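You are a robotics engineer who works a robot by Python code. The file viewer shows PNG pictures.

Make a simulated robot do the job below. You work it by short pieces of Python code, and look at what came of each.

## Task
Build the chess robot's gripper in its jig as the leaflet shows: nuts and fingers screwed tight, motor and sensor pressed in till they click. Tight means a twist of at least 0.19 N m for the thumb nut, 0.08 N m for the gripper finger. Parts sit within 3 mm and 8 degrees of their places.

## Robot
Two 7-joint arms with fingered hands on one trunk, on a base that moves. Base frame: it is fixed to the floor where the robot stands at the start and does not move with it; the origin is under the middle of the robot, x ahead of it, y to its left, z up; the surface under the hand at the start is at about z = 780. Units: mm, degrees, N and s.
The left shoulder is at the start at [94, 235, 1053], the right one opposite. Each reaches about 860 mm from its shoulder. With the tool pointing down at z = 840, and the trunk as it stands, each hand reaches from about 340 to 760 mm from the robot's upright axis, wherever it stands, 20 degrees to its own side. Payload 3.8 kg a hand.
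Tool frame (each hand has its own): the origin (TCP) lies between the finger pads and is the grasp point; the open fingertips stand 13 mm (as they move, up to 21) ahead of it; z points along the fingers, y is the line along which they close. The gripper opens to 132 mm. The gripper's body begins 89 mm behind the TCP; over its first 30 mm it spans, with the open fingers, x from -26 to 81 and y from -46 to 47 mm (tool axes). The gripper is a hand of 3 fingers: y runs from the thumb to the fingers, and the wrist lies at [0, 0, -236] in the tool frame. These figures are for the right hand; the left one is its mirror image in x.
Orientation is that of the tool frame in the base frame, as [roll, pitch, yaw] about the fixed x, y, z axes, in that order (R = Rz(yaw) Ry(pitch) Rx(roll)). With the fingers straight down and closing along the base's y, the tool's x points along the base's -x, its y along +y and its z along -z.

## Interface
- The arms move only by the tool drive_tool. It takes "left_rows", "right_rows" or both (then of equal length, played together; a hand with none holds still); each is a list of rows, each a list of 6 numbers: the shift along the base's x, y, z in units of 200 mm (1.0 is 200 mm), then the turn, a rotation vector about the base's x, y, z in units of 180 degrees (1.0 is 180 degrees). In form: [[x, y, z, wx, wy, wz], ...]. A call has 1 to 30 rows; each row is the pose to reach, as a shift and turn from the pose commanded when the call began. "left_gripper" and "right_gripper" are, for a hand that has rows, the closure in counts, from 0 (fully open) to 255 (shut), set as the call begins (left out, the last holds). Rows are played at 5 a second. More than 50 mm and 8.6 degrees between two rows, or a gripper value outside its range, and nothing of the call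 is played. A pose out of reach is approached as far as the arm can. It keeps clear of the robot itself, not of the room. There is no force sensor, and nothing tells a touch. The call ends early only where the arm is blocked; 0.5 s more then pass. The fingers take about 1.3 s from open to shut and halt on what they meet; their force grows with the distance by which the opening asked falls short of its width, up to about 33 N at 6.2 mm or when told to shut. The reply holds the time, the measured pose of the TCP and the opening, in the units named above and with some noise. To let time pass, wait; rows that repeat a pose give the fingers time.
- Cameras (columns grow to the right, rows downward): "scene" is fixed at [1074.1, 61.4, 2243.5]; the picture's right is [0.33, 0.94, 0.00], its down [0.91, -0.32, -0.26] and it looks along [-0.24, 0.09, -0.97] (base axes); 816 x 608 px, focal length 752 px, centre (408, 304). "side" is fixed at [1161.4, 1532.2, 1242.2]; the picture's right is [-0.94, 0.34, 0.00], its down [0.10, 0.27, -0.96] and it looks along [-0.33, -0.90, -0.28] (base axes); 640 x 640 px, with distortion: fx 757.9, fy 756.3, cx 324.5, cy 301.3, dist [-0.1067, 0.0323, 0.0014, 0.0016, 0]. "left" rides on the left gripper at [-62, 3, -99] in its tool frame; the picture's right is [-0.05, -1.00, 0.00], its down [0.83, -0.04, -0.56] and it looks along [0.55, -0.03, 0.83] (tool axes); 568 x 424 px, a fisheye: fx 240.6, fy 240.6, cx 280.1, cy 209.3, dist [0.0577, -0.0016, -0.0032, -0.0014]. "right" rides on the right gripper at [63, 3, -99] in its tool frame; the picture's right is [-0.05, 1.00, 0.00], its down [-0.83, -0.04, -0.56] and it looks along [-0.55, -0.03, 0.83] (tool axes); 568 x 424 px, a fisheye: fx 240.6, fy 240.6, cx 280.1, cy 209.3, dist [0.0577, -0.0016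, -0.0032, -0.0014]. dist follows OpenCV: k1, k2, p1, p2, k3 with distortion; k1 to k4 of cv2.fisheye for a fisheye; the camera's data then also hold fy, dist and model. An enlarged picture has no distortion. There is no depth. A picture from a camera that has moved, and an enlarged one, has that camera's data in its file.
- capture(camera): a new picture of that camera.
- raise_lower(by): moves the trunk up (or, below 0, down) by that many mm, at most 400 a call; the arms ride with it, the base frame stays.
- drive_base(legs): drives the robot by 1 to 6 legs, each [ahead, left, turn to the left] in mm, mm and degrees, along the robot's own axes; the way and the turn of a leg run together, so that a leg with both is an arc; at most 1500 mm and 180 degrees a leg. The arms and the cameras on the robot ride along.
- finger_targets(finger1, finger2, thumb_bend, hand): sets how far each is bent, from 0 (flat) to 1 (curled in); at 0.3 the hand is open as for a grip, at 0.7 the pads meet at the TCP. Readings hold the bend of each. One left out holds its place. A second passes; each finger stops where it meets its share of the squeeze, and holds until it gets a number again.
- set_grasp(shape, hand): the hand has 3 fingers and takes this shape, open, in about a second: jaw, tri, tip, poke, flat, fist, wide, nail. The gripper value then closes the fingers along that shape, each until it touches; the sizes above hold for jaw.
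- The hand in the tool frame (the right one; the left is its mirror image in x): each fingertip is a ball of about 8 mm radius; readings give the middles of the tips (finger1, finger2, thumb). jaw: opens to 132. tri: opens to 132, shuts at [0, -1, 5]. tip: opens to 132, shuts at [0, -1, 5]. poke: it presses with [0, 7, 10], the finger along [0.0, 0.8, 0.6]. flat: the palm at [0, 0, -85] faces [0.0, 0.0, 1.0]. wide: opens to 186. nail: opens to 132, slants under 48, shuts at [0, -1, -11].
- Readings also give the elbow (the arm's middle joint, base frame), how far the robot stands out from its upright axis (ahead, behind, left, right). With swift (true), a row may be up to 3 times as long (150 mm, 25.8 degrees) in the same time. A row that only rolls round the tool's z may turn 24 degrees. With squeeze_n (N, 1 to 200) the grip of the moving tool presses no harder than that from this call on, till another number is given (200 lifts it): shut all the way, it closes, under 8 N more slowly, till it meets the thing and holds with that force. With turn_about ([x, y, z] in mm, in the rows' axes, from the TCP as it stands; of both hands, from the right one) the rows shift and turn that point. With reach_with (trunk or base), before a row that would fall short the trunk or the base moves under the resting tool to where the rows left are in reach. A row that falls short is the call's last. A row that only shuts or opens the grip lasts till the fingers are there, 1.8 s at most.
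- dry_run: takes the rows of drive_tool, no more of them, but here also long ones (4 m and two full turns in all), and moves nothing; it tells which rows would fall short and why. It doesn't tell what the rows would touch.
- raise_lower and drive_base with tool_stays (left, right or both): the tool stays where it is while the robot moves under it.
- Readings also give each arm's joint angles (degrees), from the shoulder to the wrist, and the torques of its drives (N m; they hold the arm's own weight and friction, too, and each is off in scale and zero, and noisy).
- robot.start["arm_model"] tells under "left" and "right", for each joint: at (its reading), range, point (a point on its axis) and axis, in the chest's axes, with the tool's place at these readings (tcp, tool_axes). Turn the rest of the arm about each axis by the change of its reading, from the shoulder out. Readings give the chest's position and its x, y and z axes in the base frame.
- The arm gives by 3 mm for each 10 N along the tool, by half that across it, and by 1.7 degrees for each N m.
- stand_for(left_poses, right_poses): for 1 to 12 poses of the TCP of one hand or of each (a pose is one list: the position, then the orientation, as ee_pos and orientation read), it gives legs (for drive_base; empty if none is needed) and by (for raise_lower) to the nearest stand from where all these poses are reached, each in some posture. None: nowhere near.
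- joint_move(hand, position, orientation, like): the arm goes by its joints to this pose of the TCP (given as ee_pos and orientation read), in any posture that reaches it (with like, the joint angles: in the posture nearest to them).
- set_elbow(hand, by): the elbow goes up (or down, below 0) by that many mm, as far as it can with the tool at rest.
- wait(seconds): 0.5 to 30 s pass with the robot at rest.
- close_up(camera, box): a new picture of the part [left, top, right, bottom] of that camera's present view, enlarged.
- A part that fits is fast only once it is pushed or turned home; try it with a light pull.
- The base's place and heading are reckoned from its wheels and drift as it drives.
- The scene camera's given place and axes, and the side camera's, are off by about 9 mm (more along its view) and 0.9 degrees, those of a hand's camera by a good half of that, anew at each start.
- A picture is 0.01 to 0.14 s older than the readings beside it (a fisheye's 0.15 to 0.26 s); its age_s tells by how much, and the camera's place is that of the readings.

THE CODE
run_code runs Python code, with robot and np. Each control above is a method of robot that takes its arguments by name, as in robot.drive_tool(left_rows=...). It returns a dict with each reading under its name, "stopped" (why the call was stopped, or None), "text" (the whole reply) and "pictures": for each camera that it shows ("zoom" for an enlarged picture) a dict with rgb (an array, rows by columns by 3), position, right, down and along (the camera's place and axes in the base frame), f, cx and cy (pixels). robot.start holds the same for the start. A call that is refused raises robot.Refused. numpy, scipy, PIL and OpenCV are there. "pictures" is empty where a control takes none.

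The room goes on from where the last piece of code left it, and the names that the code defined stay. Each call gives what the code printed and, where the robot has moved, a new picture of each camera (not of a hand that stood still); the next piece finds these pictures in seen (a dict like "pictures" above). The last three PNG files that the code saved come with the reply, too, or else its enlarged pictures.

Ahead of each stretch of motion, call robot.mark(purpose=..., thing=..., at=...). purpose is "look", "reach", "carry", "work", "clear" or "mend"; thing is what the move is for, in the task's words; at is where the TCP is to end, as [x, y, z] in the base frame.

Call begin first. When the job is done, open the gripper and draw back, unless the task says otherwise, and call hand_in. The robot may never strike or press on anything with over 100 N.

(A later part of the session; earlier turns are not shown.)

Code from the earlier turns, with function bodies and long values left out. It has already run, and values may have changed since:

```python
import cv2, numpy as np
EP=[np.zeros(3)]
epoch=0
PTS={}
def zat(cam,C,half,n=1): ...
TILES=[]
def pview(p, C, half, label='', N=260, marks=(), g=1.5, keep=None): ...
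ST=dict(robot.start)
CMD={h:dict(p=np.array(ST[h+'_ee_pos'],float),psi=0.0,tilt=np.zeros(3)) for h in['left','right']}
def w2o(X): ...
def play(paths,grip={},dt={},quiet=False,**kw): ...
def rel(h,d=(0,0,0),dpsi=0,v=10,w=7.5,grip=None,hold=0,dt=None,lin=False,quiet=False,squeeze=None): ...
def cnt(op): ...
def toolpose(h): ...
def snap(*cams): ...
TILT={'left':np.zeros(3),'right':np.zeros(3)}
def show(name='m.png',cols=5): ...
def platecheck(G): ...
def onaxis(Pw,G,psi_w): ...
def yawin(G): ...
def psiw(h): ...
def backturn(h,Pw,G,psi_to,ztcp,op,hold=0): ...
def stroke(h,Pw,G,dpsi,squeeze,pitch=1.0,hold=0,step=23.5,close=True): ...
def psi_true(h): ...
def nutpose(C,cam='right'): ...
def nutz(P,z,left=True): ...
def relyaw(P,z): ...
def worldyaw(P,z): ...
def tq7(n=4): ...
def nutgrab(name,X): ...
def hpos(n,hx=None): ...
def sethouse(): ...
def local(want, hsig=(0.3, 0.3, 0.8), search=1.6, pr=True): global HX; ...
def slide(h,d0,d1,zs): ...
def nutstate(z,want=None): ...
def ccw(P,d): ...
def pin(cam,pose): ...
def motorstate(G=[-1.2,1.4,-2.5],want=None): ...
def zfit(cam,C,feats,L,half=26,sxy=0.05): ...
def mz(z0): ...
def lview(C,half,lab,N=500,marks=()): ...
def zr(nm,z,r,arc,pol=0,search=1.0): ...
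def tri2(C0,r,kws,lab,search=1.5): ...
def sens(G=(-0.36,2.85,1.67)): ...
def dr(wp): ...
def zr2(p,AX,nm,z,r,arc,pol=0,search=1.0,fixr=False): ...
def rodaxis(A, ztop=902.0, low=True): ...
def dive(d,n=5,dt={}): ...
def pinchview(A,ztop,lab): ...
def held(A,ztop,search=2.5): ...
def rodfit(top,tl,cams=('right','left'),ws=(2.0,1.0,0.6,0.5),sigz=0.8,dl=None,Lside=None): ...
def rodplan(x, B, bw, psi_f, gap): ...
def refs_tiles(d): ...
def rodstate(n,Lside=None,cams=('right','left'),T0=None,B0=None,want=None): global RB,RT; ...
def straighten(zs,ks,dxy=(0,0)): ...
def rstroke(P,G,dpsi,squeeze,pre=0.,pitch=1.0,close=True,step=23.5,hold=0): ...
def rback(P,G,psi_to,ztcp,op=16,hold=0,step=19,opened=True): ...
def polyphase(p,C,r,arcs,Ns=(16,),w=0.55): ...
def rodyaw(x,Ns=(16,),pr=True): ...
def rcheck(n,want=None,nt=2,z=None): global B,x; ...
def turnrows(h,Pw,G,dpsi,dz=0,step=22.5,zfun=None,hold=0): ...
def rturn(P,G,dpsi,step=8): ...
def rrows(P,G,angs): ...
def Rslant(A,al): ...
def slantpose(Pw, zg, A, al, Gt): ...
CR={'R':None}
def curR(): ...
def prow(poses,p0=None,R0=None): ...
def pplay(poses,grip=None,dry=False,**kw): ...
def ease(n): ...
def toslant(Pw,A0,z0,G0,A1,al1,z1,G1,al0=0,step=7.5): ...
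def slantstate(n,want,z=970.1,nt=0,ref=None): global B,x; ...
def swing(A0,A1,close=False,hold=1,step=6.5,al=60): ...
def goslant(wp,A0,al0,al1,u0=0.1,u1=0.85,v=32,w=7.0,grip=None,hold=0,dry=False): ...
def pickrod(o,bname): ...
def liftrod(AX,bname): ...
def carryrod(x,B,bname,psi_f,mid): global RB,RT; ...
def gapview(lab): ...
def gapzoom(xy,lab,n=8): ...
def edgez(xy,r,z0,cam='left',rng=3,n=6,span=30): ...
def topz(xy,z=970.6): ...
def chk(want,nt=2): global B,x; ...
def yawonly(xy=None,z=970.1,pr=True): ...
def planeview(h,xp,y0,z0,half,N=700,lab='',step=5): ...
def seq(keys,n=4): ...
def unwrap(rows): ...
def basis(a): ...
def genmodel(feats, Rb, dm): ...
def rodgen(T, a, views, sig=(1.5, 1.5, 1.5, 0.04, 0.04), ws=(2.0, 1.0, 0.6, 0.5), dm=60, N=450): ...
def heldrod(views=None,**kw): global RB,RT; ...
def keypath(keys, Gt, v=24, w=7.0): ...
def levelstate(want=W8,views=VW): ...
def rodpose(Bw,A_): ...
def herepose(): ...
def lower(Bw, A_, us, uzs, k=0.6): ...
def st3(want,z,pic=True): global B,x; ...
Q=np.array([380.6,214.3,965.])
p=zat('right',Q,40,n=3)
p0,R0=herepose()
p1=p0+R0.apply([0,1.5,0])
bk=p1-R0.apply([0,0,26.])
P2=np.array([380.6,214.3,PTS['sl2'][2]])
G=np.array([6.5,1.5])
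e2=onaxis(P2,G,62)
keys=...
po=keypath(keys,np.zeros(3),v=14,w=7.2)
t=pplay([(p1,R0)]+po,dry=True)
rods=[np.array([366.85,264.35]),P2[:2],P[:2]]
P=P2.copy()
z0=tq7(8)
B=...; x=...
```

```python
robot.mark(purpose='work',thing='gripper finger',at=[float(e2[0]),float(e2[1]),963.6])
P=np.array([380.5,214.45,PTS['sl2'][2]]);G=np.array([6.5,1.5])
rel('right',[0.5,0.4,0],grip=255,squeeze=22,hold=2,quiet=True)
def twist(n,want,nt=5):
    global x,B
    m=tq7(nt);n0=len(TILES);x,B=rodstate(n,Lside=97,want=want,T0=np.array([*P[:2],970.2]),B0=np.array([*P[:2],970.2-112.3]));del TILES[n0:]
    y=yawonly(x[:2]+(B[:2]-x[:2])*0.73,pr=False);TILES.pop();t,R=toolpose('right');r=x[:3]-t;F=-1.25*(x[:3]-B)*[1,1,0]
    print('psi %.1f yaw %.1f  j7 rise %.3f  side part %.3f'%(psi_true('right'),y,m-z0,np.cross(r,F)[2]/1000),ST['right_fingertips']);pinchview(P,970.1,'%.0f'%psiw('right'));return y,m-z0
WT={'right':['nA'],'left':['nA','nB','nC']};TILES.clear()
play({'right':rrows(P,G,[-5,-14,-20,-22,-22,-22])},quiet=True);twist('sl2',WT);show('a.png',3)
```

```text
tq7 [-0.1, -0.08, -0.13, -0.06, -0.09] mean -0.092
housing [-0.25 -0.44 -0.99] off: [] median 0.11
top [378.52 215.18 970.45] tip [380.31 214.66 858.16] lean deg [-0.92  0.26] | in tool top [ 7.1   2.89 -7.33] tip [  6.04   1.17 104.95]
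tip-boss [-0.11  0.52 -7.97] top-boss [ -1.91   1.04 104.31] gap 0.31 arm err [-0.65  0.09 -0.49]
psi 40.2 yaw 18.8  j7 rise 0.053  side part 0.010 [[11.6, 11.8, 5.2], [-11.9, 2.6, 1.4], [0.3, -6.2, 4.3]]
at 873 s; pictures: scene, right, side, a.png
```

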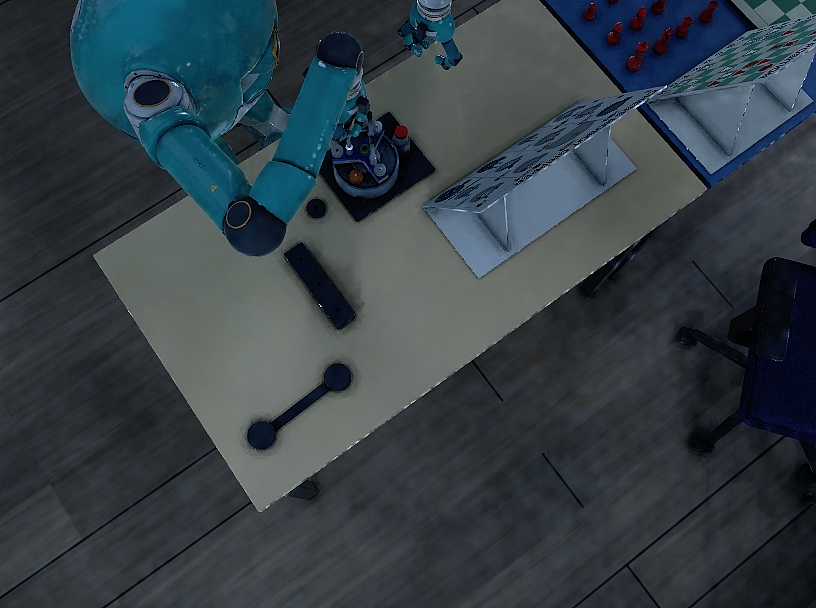

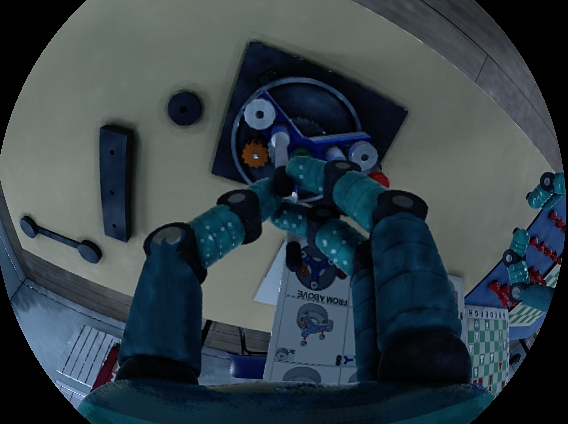

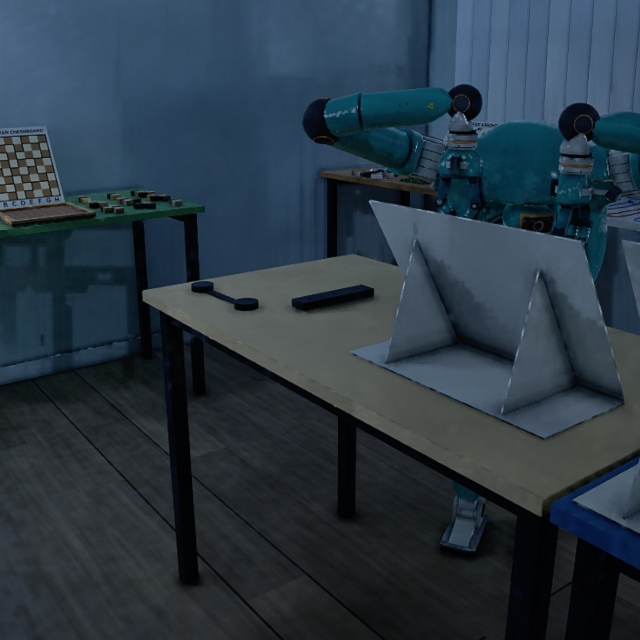

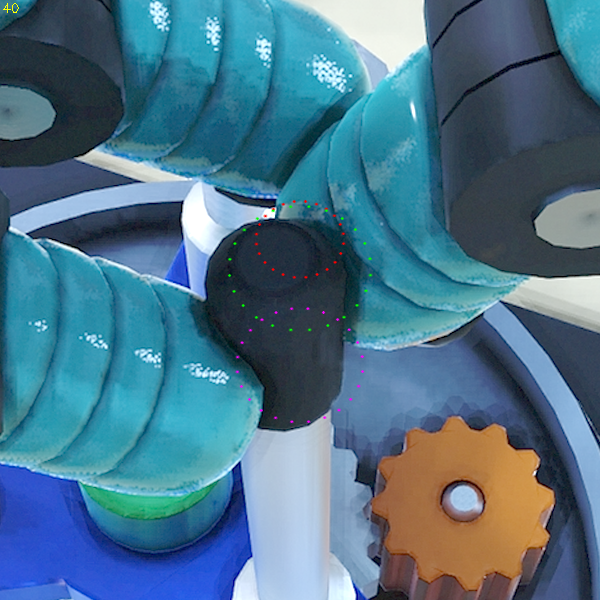

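```python
G=np.array([6.8,2.5]);TILES.clear()
play({'right':rrows(P,G,[-4,-10,-12,-12,-12])},quiet=True);twist('sl2',WT,nt=6);show('a.png',3)
```

```text
tq7 [-0.13, -0.06, -0.1, -0.09, -0.04, -0.08] mean -0.083
housing [-0.24 -0.48 -1.01] off: [] median 0.12
top [379.52 214.81 970.51] tip [380.4  214.56 858.21] lean deg [-0.45  0.13] | in tool top [ 7.17  2.78 -7.08] tip [  6.27   2.02 105.22]
tip-boss [-0.03  0.46 -7.93] top-boss [ -0.91   0.71 104.37] gap 0.37 arm err [-0.54  0.29 -0.19]
psi 28.0 yaw 18.5  j7 rise 0.062  side part 0.003 [[11.6, 11.8, 5.2], [-11.3, 0.5, 1.6], [0.5, -5.7, 2.3]]
at 877 s; pictures: scene, right, side, a.png
```

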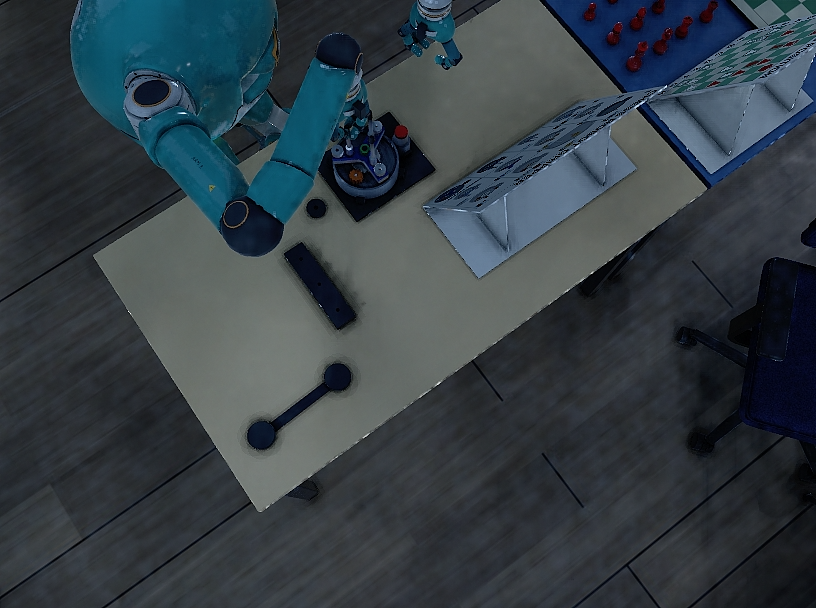

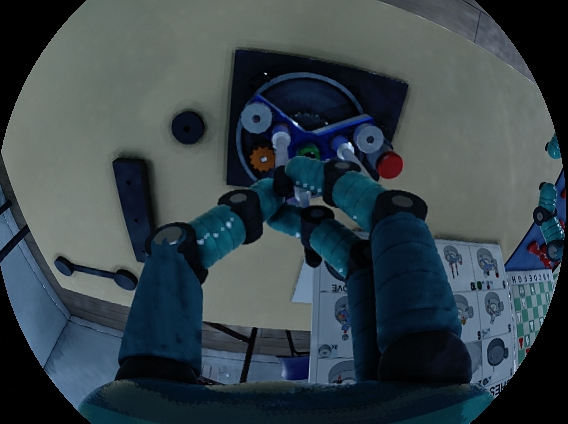

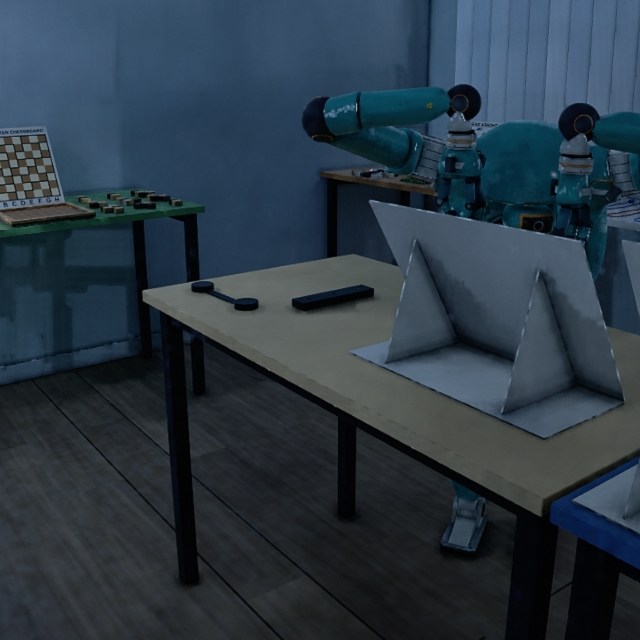

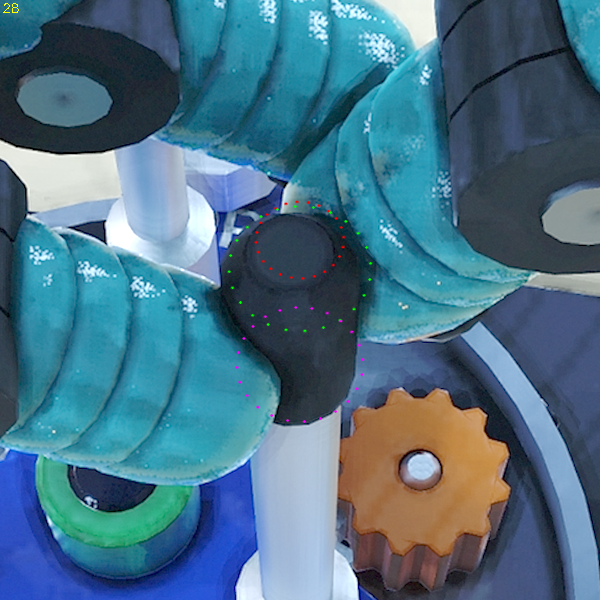

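```python
G=np.array([6.6,2.7]);TILES.clear()
play({'right':rrows(P,G,[0,-1,-5,-11,-14,-14,-14])},{'right':255},quiet=True,squeeze_n=30);twist('sl2',WT,nt=7);show('a.png',3)
```

```text
tq7 [-0.12, -0.16, -0.12, -0.15, -0.17, -0.16, -0.17] mean -0.150
housing [-0.29 -0.54 -1.04] off: [] median 0.14
top [378.37 212.54 970.39] tip [380.16 214.18 858.12] lean deg [-0.91 -0.84] | in tool top [ 9.07  1.34 -7.23] tip [  6.86   2.37 105.04]
tip-boss [-0.2   0.13 -8.02] top-boss [ -1.99  -1.51 104.26] gap 0.26 arm err [-0.08  0.04 -0.44]
psi 14.2 yaw 19.1  j7 rise -0.005  side part -0.017 [[12.7, 10.8, 5.4], [-11.6, -2.9, 0.8], [0.1, -4.8, 3.1]]
at 882 s; pictures: scene, right, side, a.png
```

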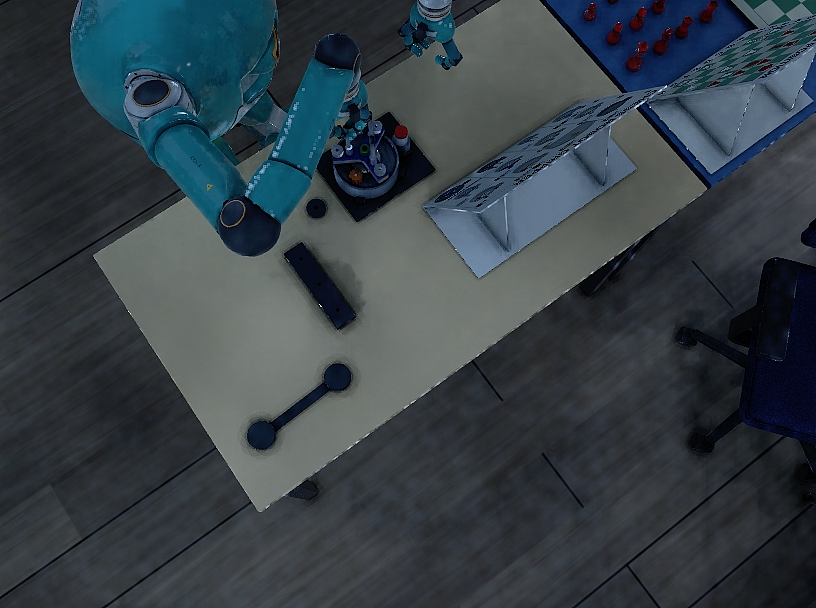

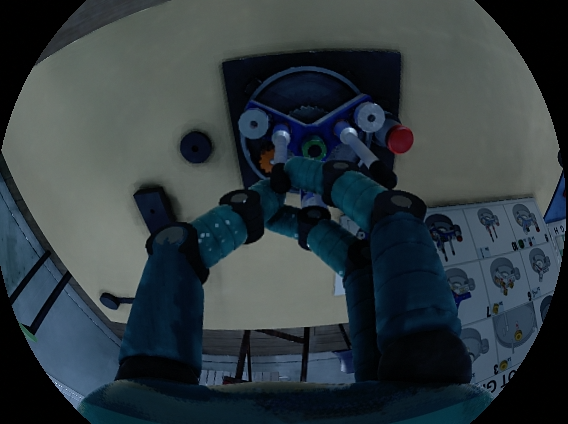

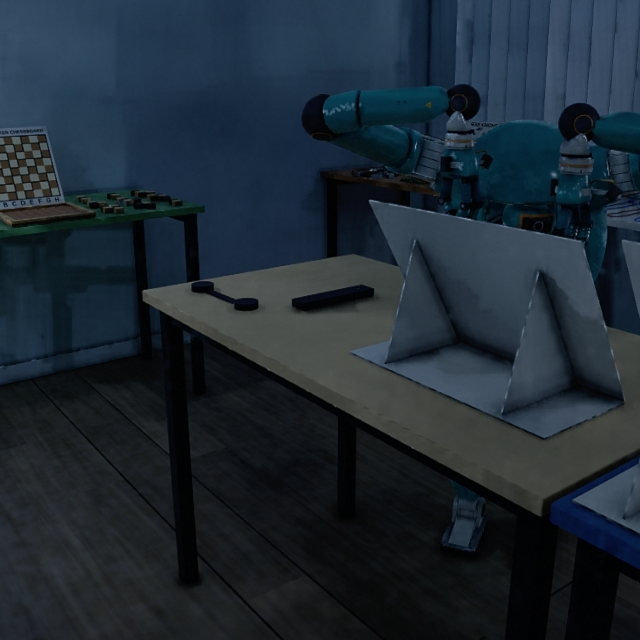

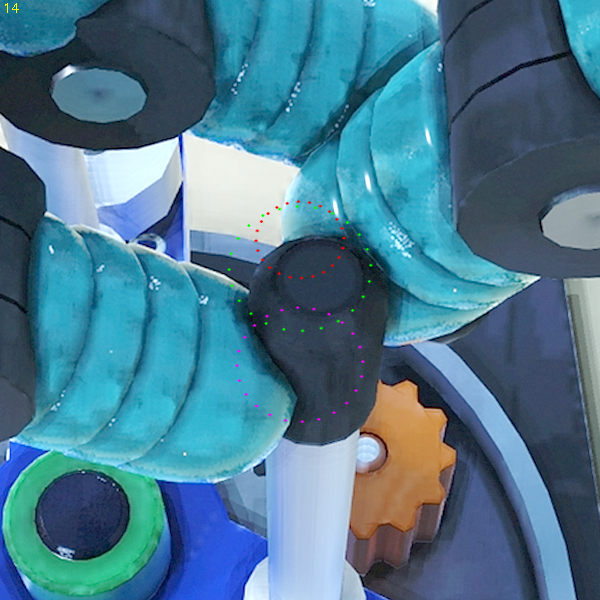

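```python
c=CMD['right']['p'].copy();ps=CMD['right']['psi'];G=np.array([-6.1,1.7]);e=w2o([*onaxis(P,G,psiw('right')),c[2]])
rows=np.array([[*(c+(e-c)*u),ps] for u in [0,0.15,0.5,0.85,1,1,1,1]])
play({'right':rows},{'right':cnt(17)})
WT={'right':['nA','nB'],'left':['nA','nB','nC']};TILES.clear();z0=tq7(6)
x,B=rodstate('sl2',Lside=97,want=WT,T0=np.array([*P[:2],970.2]),B0=np.array([*P[:2],970.2-112.3]));Y2=yawonly();pinchview(P,970.1,'open');show('a.png',3)
```

```text
right tcp [374.13 210.06 964.3 ] psi 16.20 err [-0.82 -1.29  0.7 ] tilt [-0.03  0.1 ] open 17.4
   q [130.4, 64.1, -68.6, 125.4, 115.1, -93.7, 38.5] tq [11.86, 2.76, 4.78, -1.75, 0.05, 0.0, -0.16] tips [[12.2, 16.7, 6.2], [-12.0, 16.5, 4.8], [0.3, -17.6, 4.1]] elbow [583.7, 9.7, 1168.2]
tq7 [-0.16, -0.16, -0.09, -0.12, -0.17, -0.17] mean -0.145
housing [-0.34 -0.49 -1.07] off: [] median 0.08
top [380.21 214.32 970.31] tip [380.24 214.35 858.01] lean deg [-0.02 -0.02] | in tool top [-6.06  2.45 -6.35] tip [ -6.18   2.34 105.95]
tip-boss [-0.05  0.25 -8.13] top-boss [ -0.08   0.21 104.17] gap 0.17 arm err [-0.07 -0.85  0.35]
collar [380.51 214.4  887.6 ] [(16, 0.055, 19.2, 0.012)]
at 887 s; pictures: scene, right, side, a.png
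```

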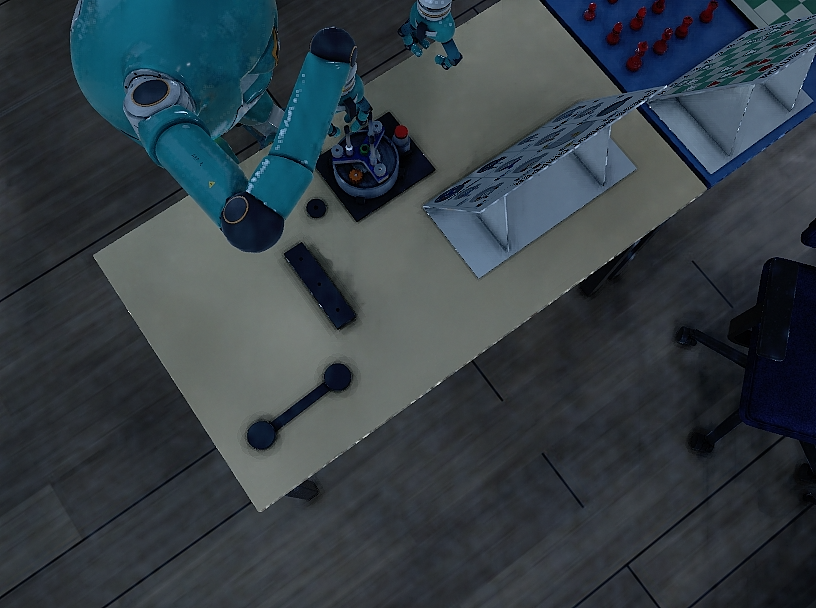

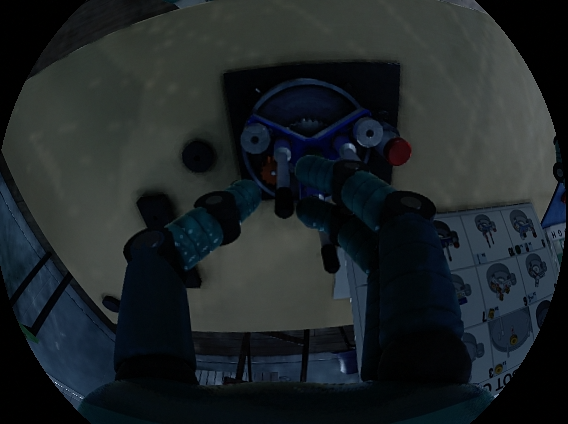

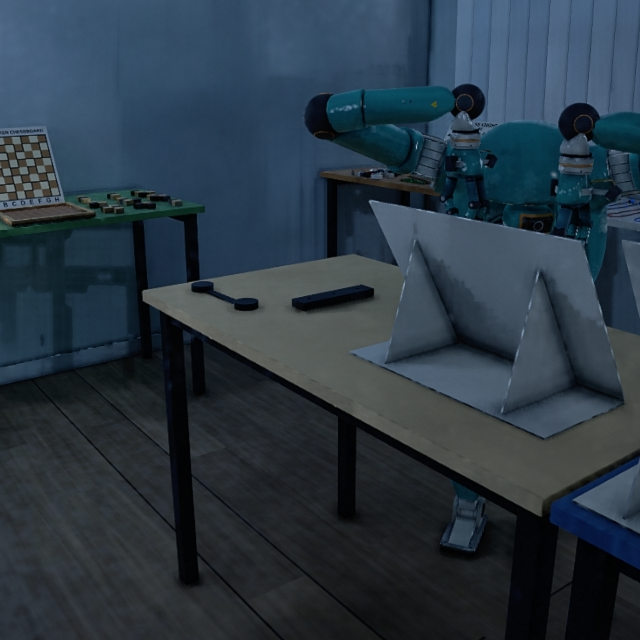

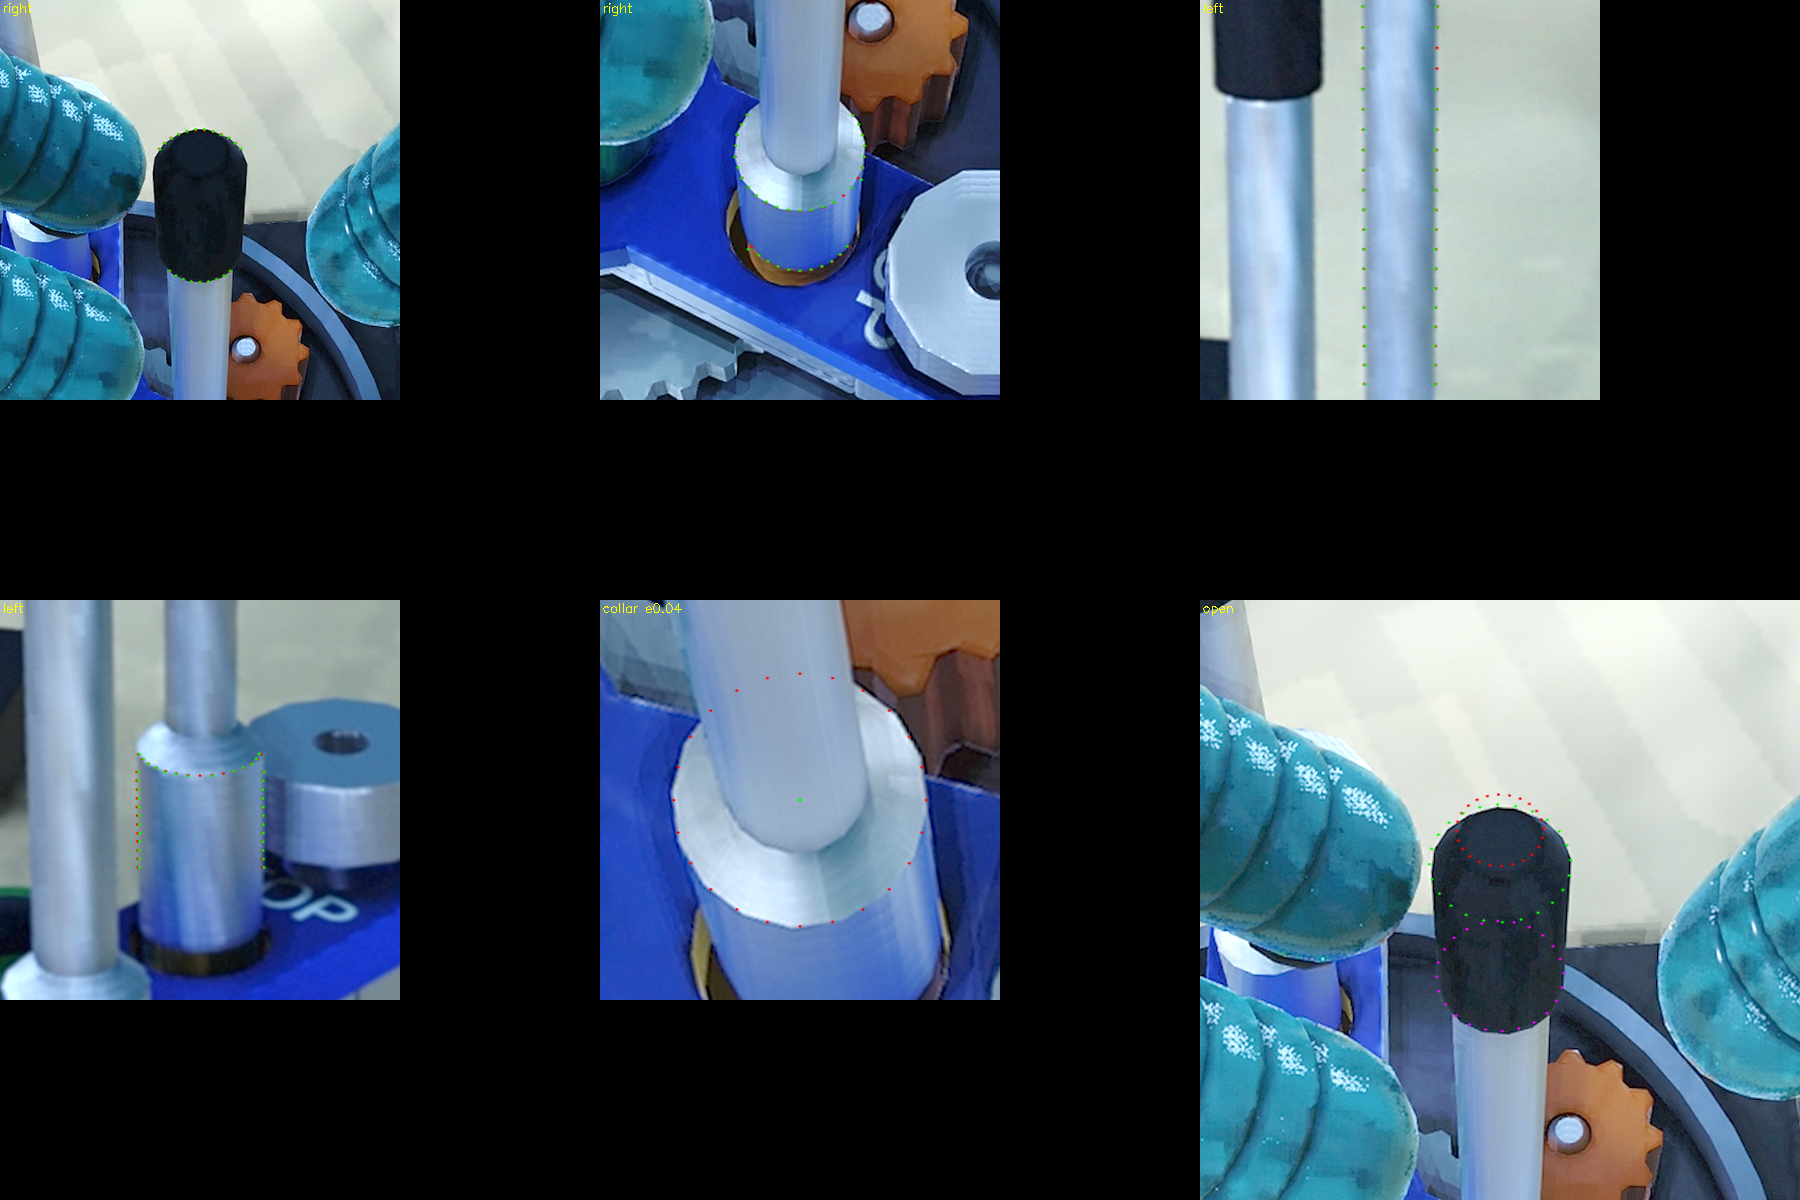

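```python
G=np.array([-6.4,1.9]);P=np.array([380.4,214.35,P[2]]);TILES.clear()
rows=np.vstack([[[*CMD['right']['p'],CMD['right']['psi']]],rrows(P,G,[-3,-9,-13,-14,-14,-14])])
play({'right':rows},{'right':255},quiet=True,squeeze_n=26);twist('sl2',{'right':['nA','nB'],'left':['nA','nB','nC']},nt=6);yawonly();show('a.png',3)
```

```text
tq7 [-0.15, -0.09, -0.12, -0.1, -0.11, -0.1] mean -0.112
housing [-0.32 -0.52 -1.04] off: [] median 0.05
top [378.36 214.91 970.39] tip [380.19 214.35 858.11] lean deg [-0.94  0.28] | in tool top [-4.62  2.48 -7.12] tip [ -6.77   1.86 105.16]
tip-boss [-0.14  0.28 -8.03] top-boss [ -1.98   0.84 104.26] gap 0.26 arm err [-0.29 -0.01 -0.32]
psi -0.0 yaw 18.8  j7 rise 0.033  side part -0.009 [[12.2, -1.7, 1.6], [-11.6, 10.7, 4.7], [-0.2, -7.0, 2.7]]
collar [379.99 214.5  887.6 ] [(16, 0.056, 18.5, 0.011)]
at 892 s; pictures: scene, right, side, a.png
```

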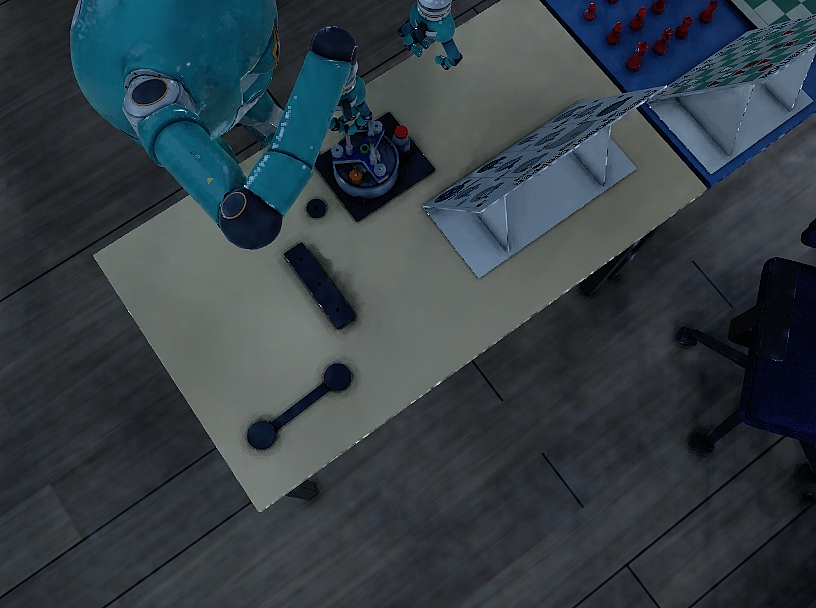

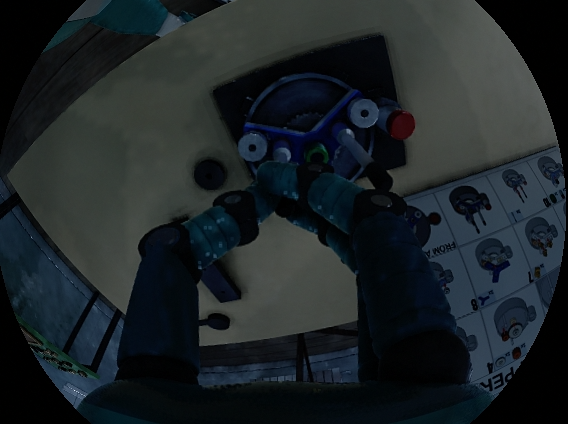

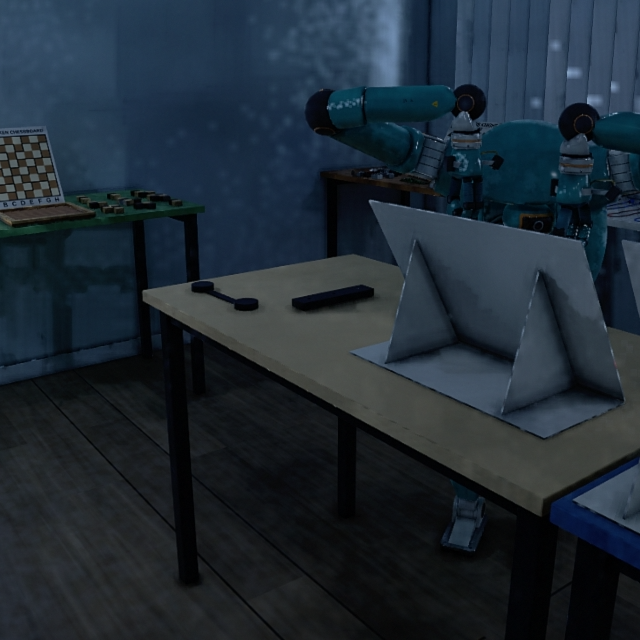

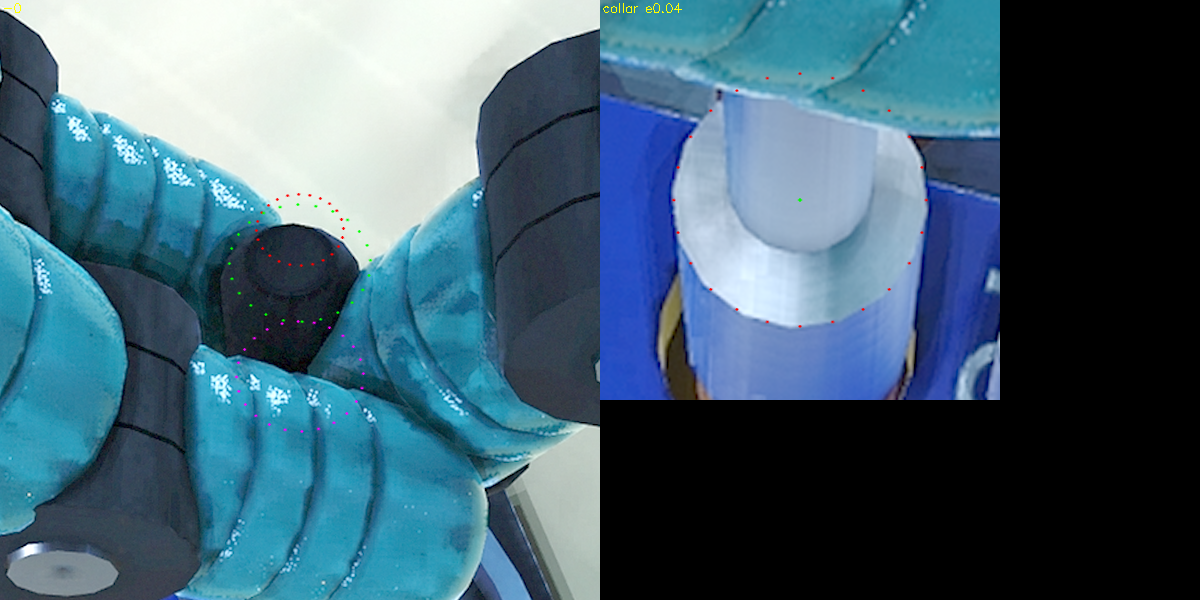

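```python
import inspect
robot.mark(purpose="work",thing="gripper finger",at=[380,214,964])
TILES.clear()
play({'right':rrows(P,G,[-4,-9,-12,-12,-12])},quiet=True)
twist('sl2',{'right':['nA','nB'],'left':['nA','nB','nC']},nt=6)
show('a.png',2)
```

```text
tq7 [-0.1, -0.09, -0.06, -0.06, -0.09, -0.07] mean -0.078
housing [-0.39 -0.48 -1.05] off: [] median 0.11
top [378.32 215.72 970.3 ] tip [380.22 214.36 858.02] lean deg [-0.97  0.69] | in tool top [-3.27  3.05 -6.6 ] tip [ -5.69   2.68 105.67]
tip-boss [-0.04  0.26 -8.11] top-boss [ -1.94   1.62 104.16] gap 0.16 arm err [ 0.72 -0.43  0.12]
psi -11.9 yaw 18.5  j7 rise 0.067  side part -0.012 [[12.2, -1.7, 1.6], [-12.3, 8.6, 4.5], [-0.1, -6.9, 3.0]]
at 896 s; pictures: scene, right, side, a.png
```

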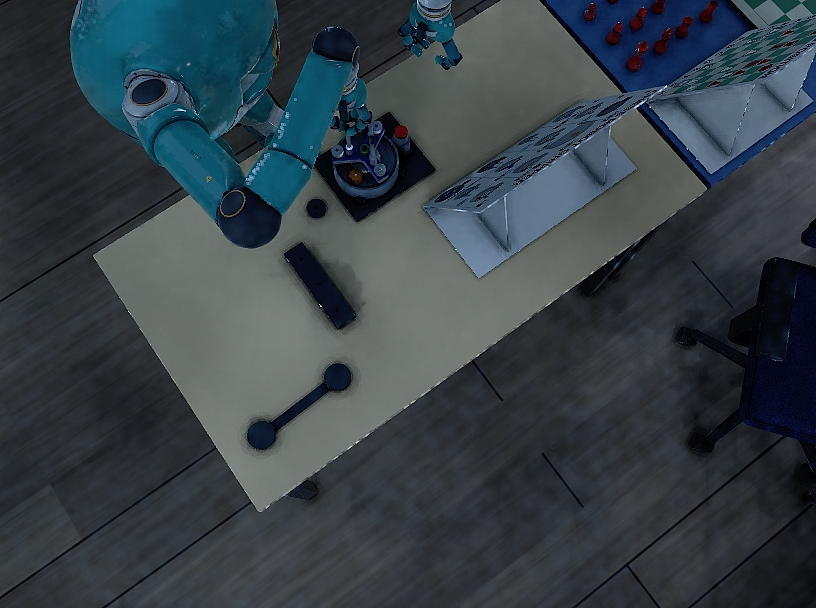

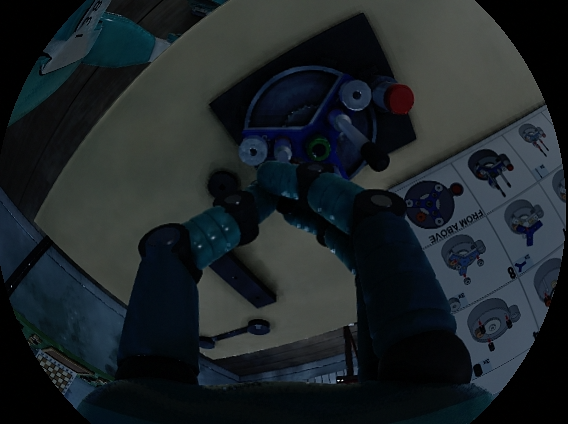

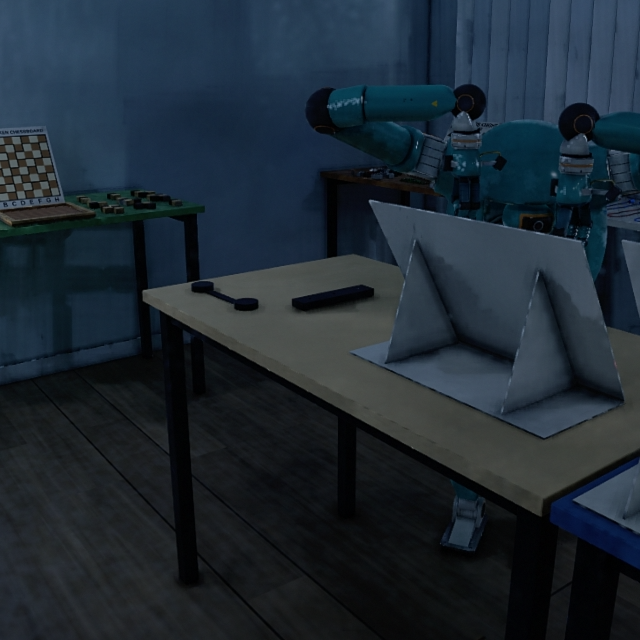

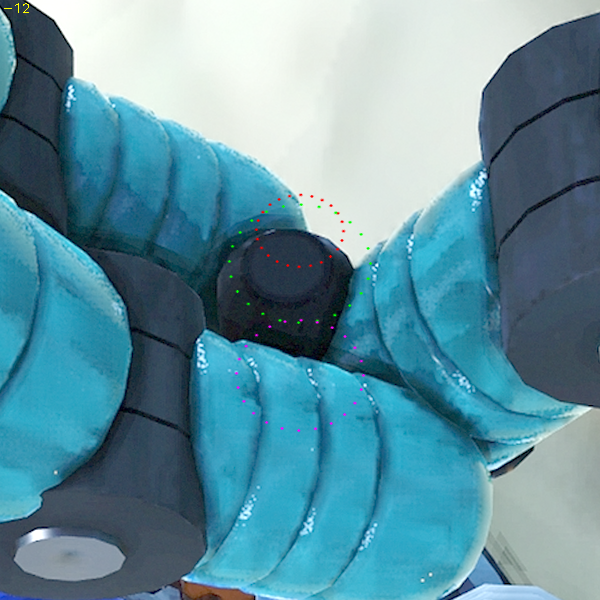

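```python
TILES.clear()
play({'right':rrows(P,G,[-4,-8,-10,-10,-10])},quiet=True)
twist('sl2',{'right':['nA','nB'],'left':['nA','nB','nC']},nt=8)
show('a.png',2)
```

```text
tq7 [-0.16, -0.17, -0.21, -0.1, -0.13, -0.15, -0.18, -0.21] mean -0.164
housing [-0.65 -0.23 -1.51] off: [] median 0.11
top [380.49 214.41 970.85] tip [379.21 217.1  858.59] lean deg [ 0.65 -1.38] | in tool top [-4.37  3.8  -7.82] tip [ -2.11   6.22 104.43]
tip-boss [-0.55  2.68 -7.55] top-boss [  0.73  -0.02 104.71] gap 0.71 arm err [ 1.24 -2.46 -0.57]
psi -22.3 yaw 18.6  j7 rise -0.019  side part 0.022 [[11.5, -0.5, 1.8], [-11.9, -3.9, 0.8], [-0.2, -5.2, 1.4]]
at 901 s; pictures: scene, right, side, a.png
```

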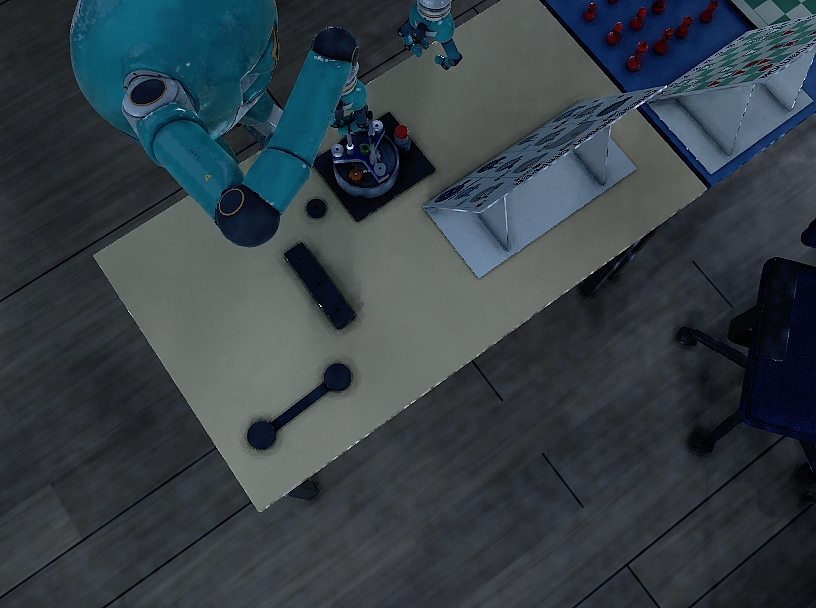

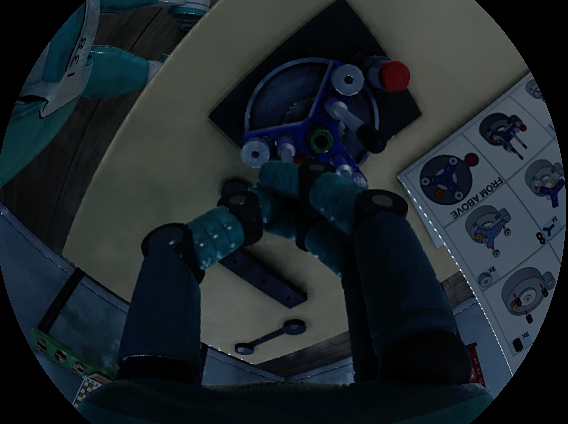

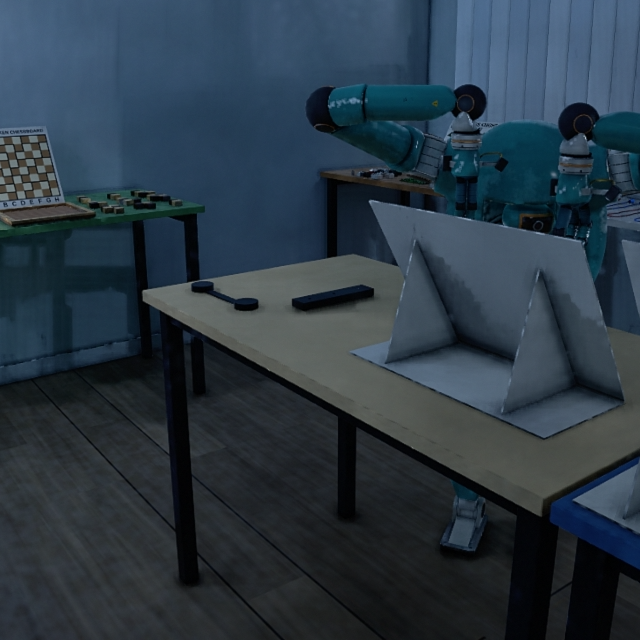

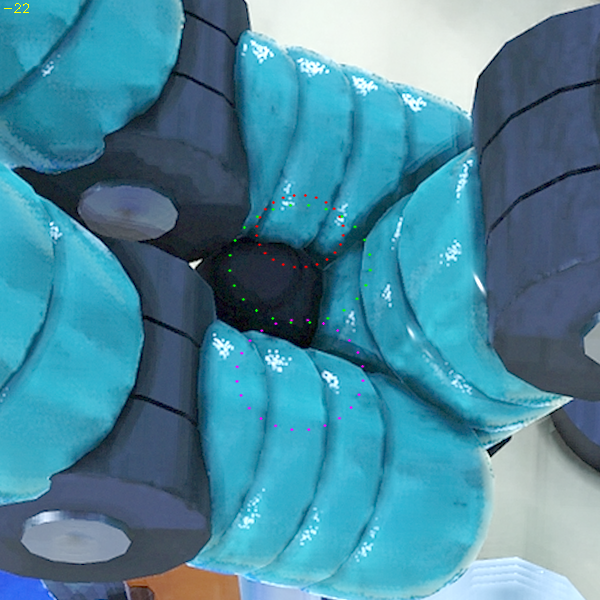

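```python
robot.mark(purpose="clear",thing="gripper finger",at=[380,214,1005])
TILES.clear()
pw=psiw('right');z=CMD['right']['p'][2]
G2=np.array([-0.3,3.0])
q=np.array([[*w2o([*onaxis(P,G2,pw),z]),CMD['right']['psi']]]*2)
print(q,CMD['right'])
play({'right':q},quiet=True)
rel('right',[0,0,0],grip=cnt(22),hold=1,quiet=True)
print(ST['right_fingertips'],ST['right_ee_pos'])
snap('right');pinchview(P,970.1,'open')
y=yawonly()
print(y)
show('a.png',2)
```

```text
[[362.91 205.29 963.6  -19.99]
 [362.91 205.29 963.6  -19.99]] {'p': array([357.55, 208.41, 963.6 ]), 'psi': np.float64(-19.989046254256067), 'tilt': array([0., 0., 0.])}
[[12.0, 20.0, 5.3], [-12.1, 19.8, 4.8], [0.1, -20.1, 4.0]] [362.7, 205.9, 964.2]
collar [379.29 215.75 887.6 ] [(16, 0.055, 18.5, 0.013)]
18.5
at 903 s; pictures: scene, right, side, a.png
```

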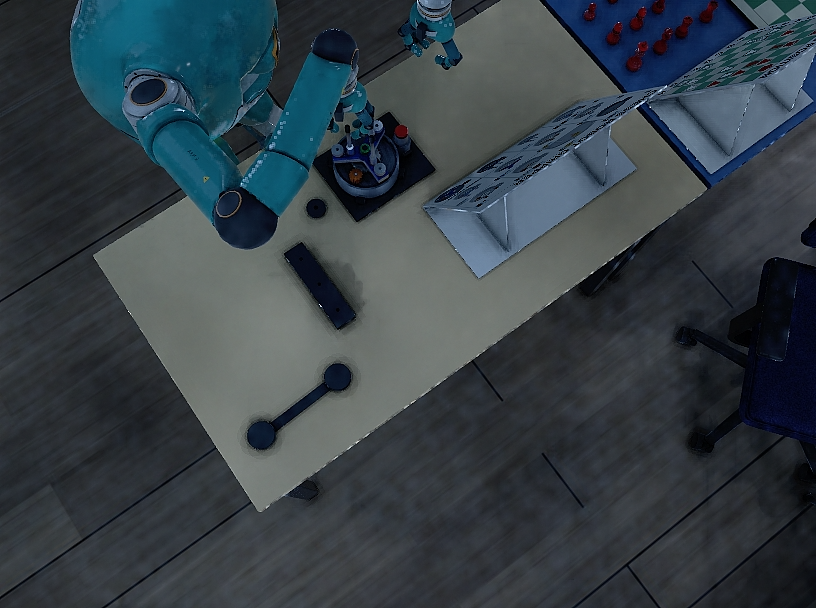

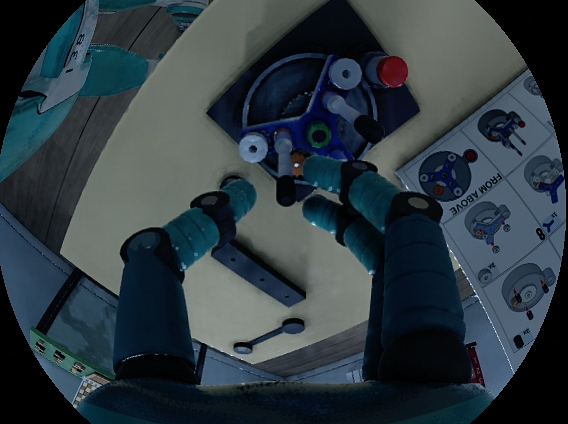

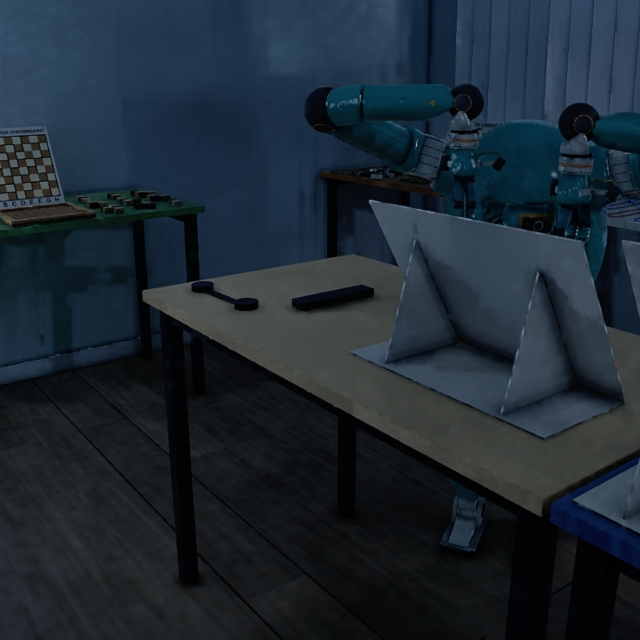

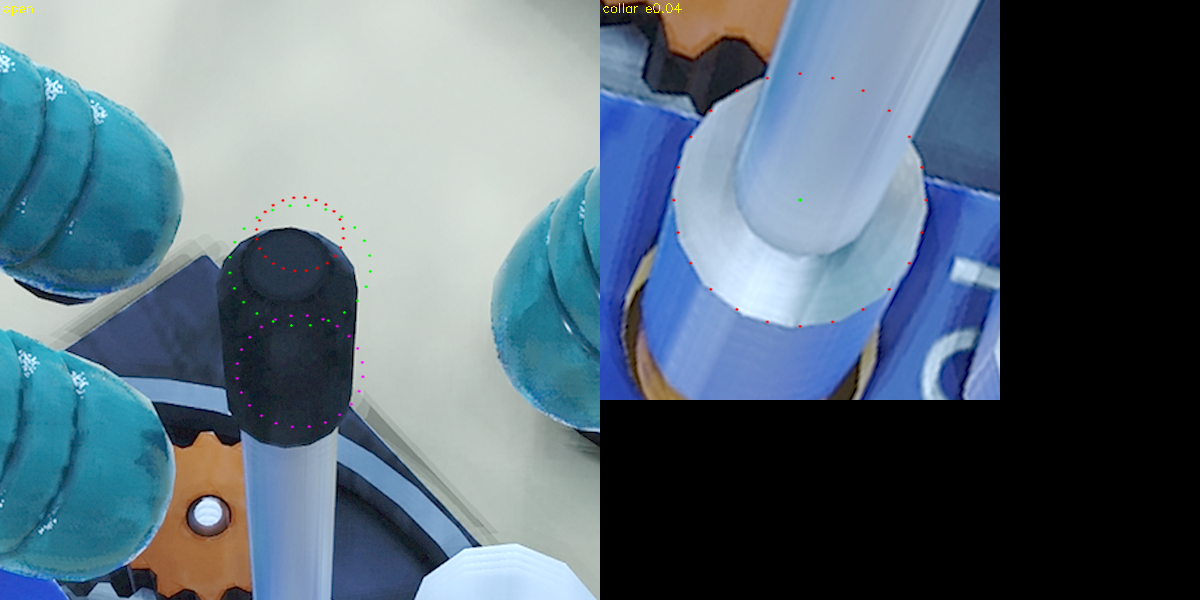

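```python
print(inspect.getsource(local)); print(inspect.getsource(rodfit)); print(PTS); 
TILES.clear()
x,B=rodstate('sl2',Lside=97,want={'right':['nA','nB'],'left':['nA','nB','nC']},T0=np.array([*P[:2],970.2]),B0=np.array([*P[:2],970.2-112.3]))
show('a.png',3)
```

```text
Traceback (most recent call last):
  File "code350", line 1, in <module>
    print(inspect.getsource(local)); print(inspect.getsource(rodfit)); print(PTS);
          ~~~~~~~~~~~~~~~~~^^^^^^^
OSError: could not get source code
at 903 s; pictures: none, as the robot has not moved
```

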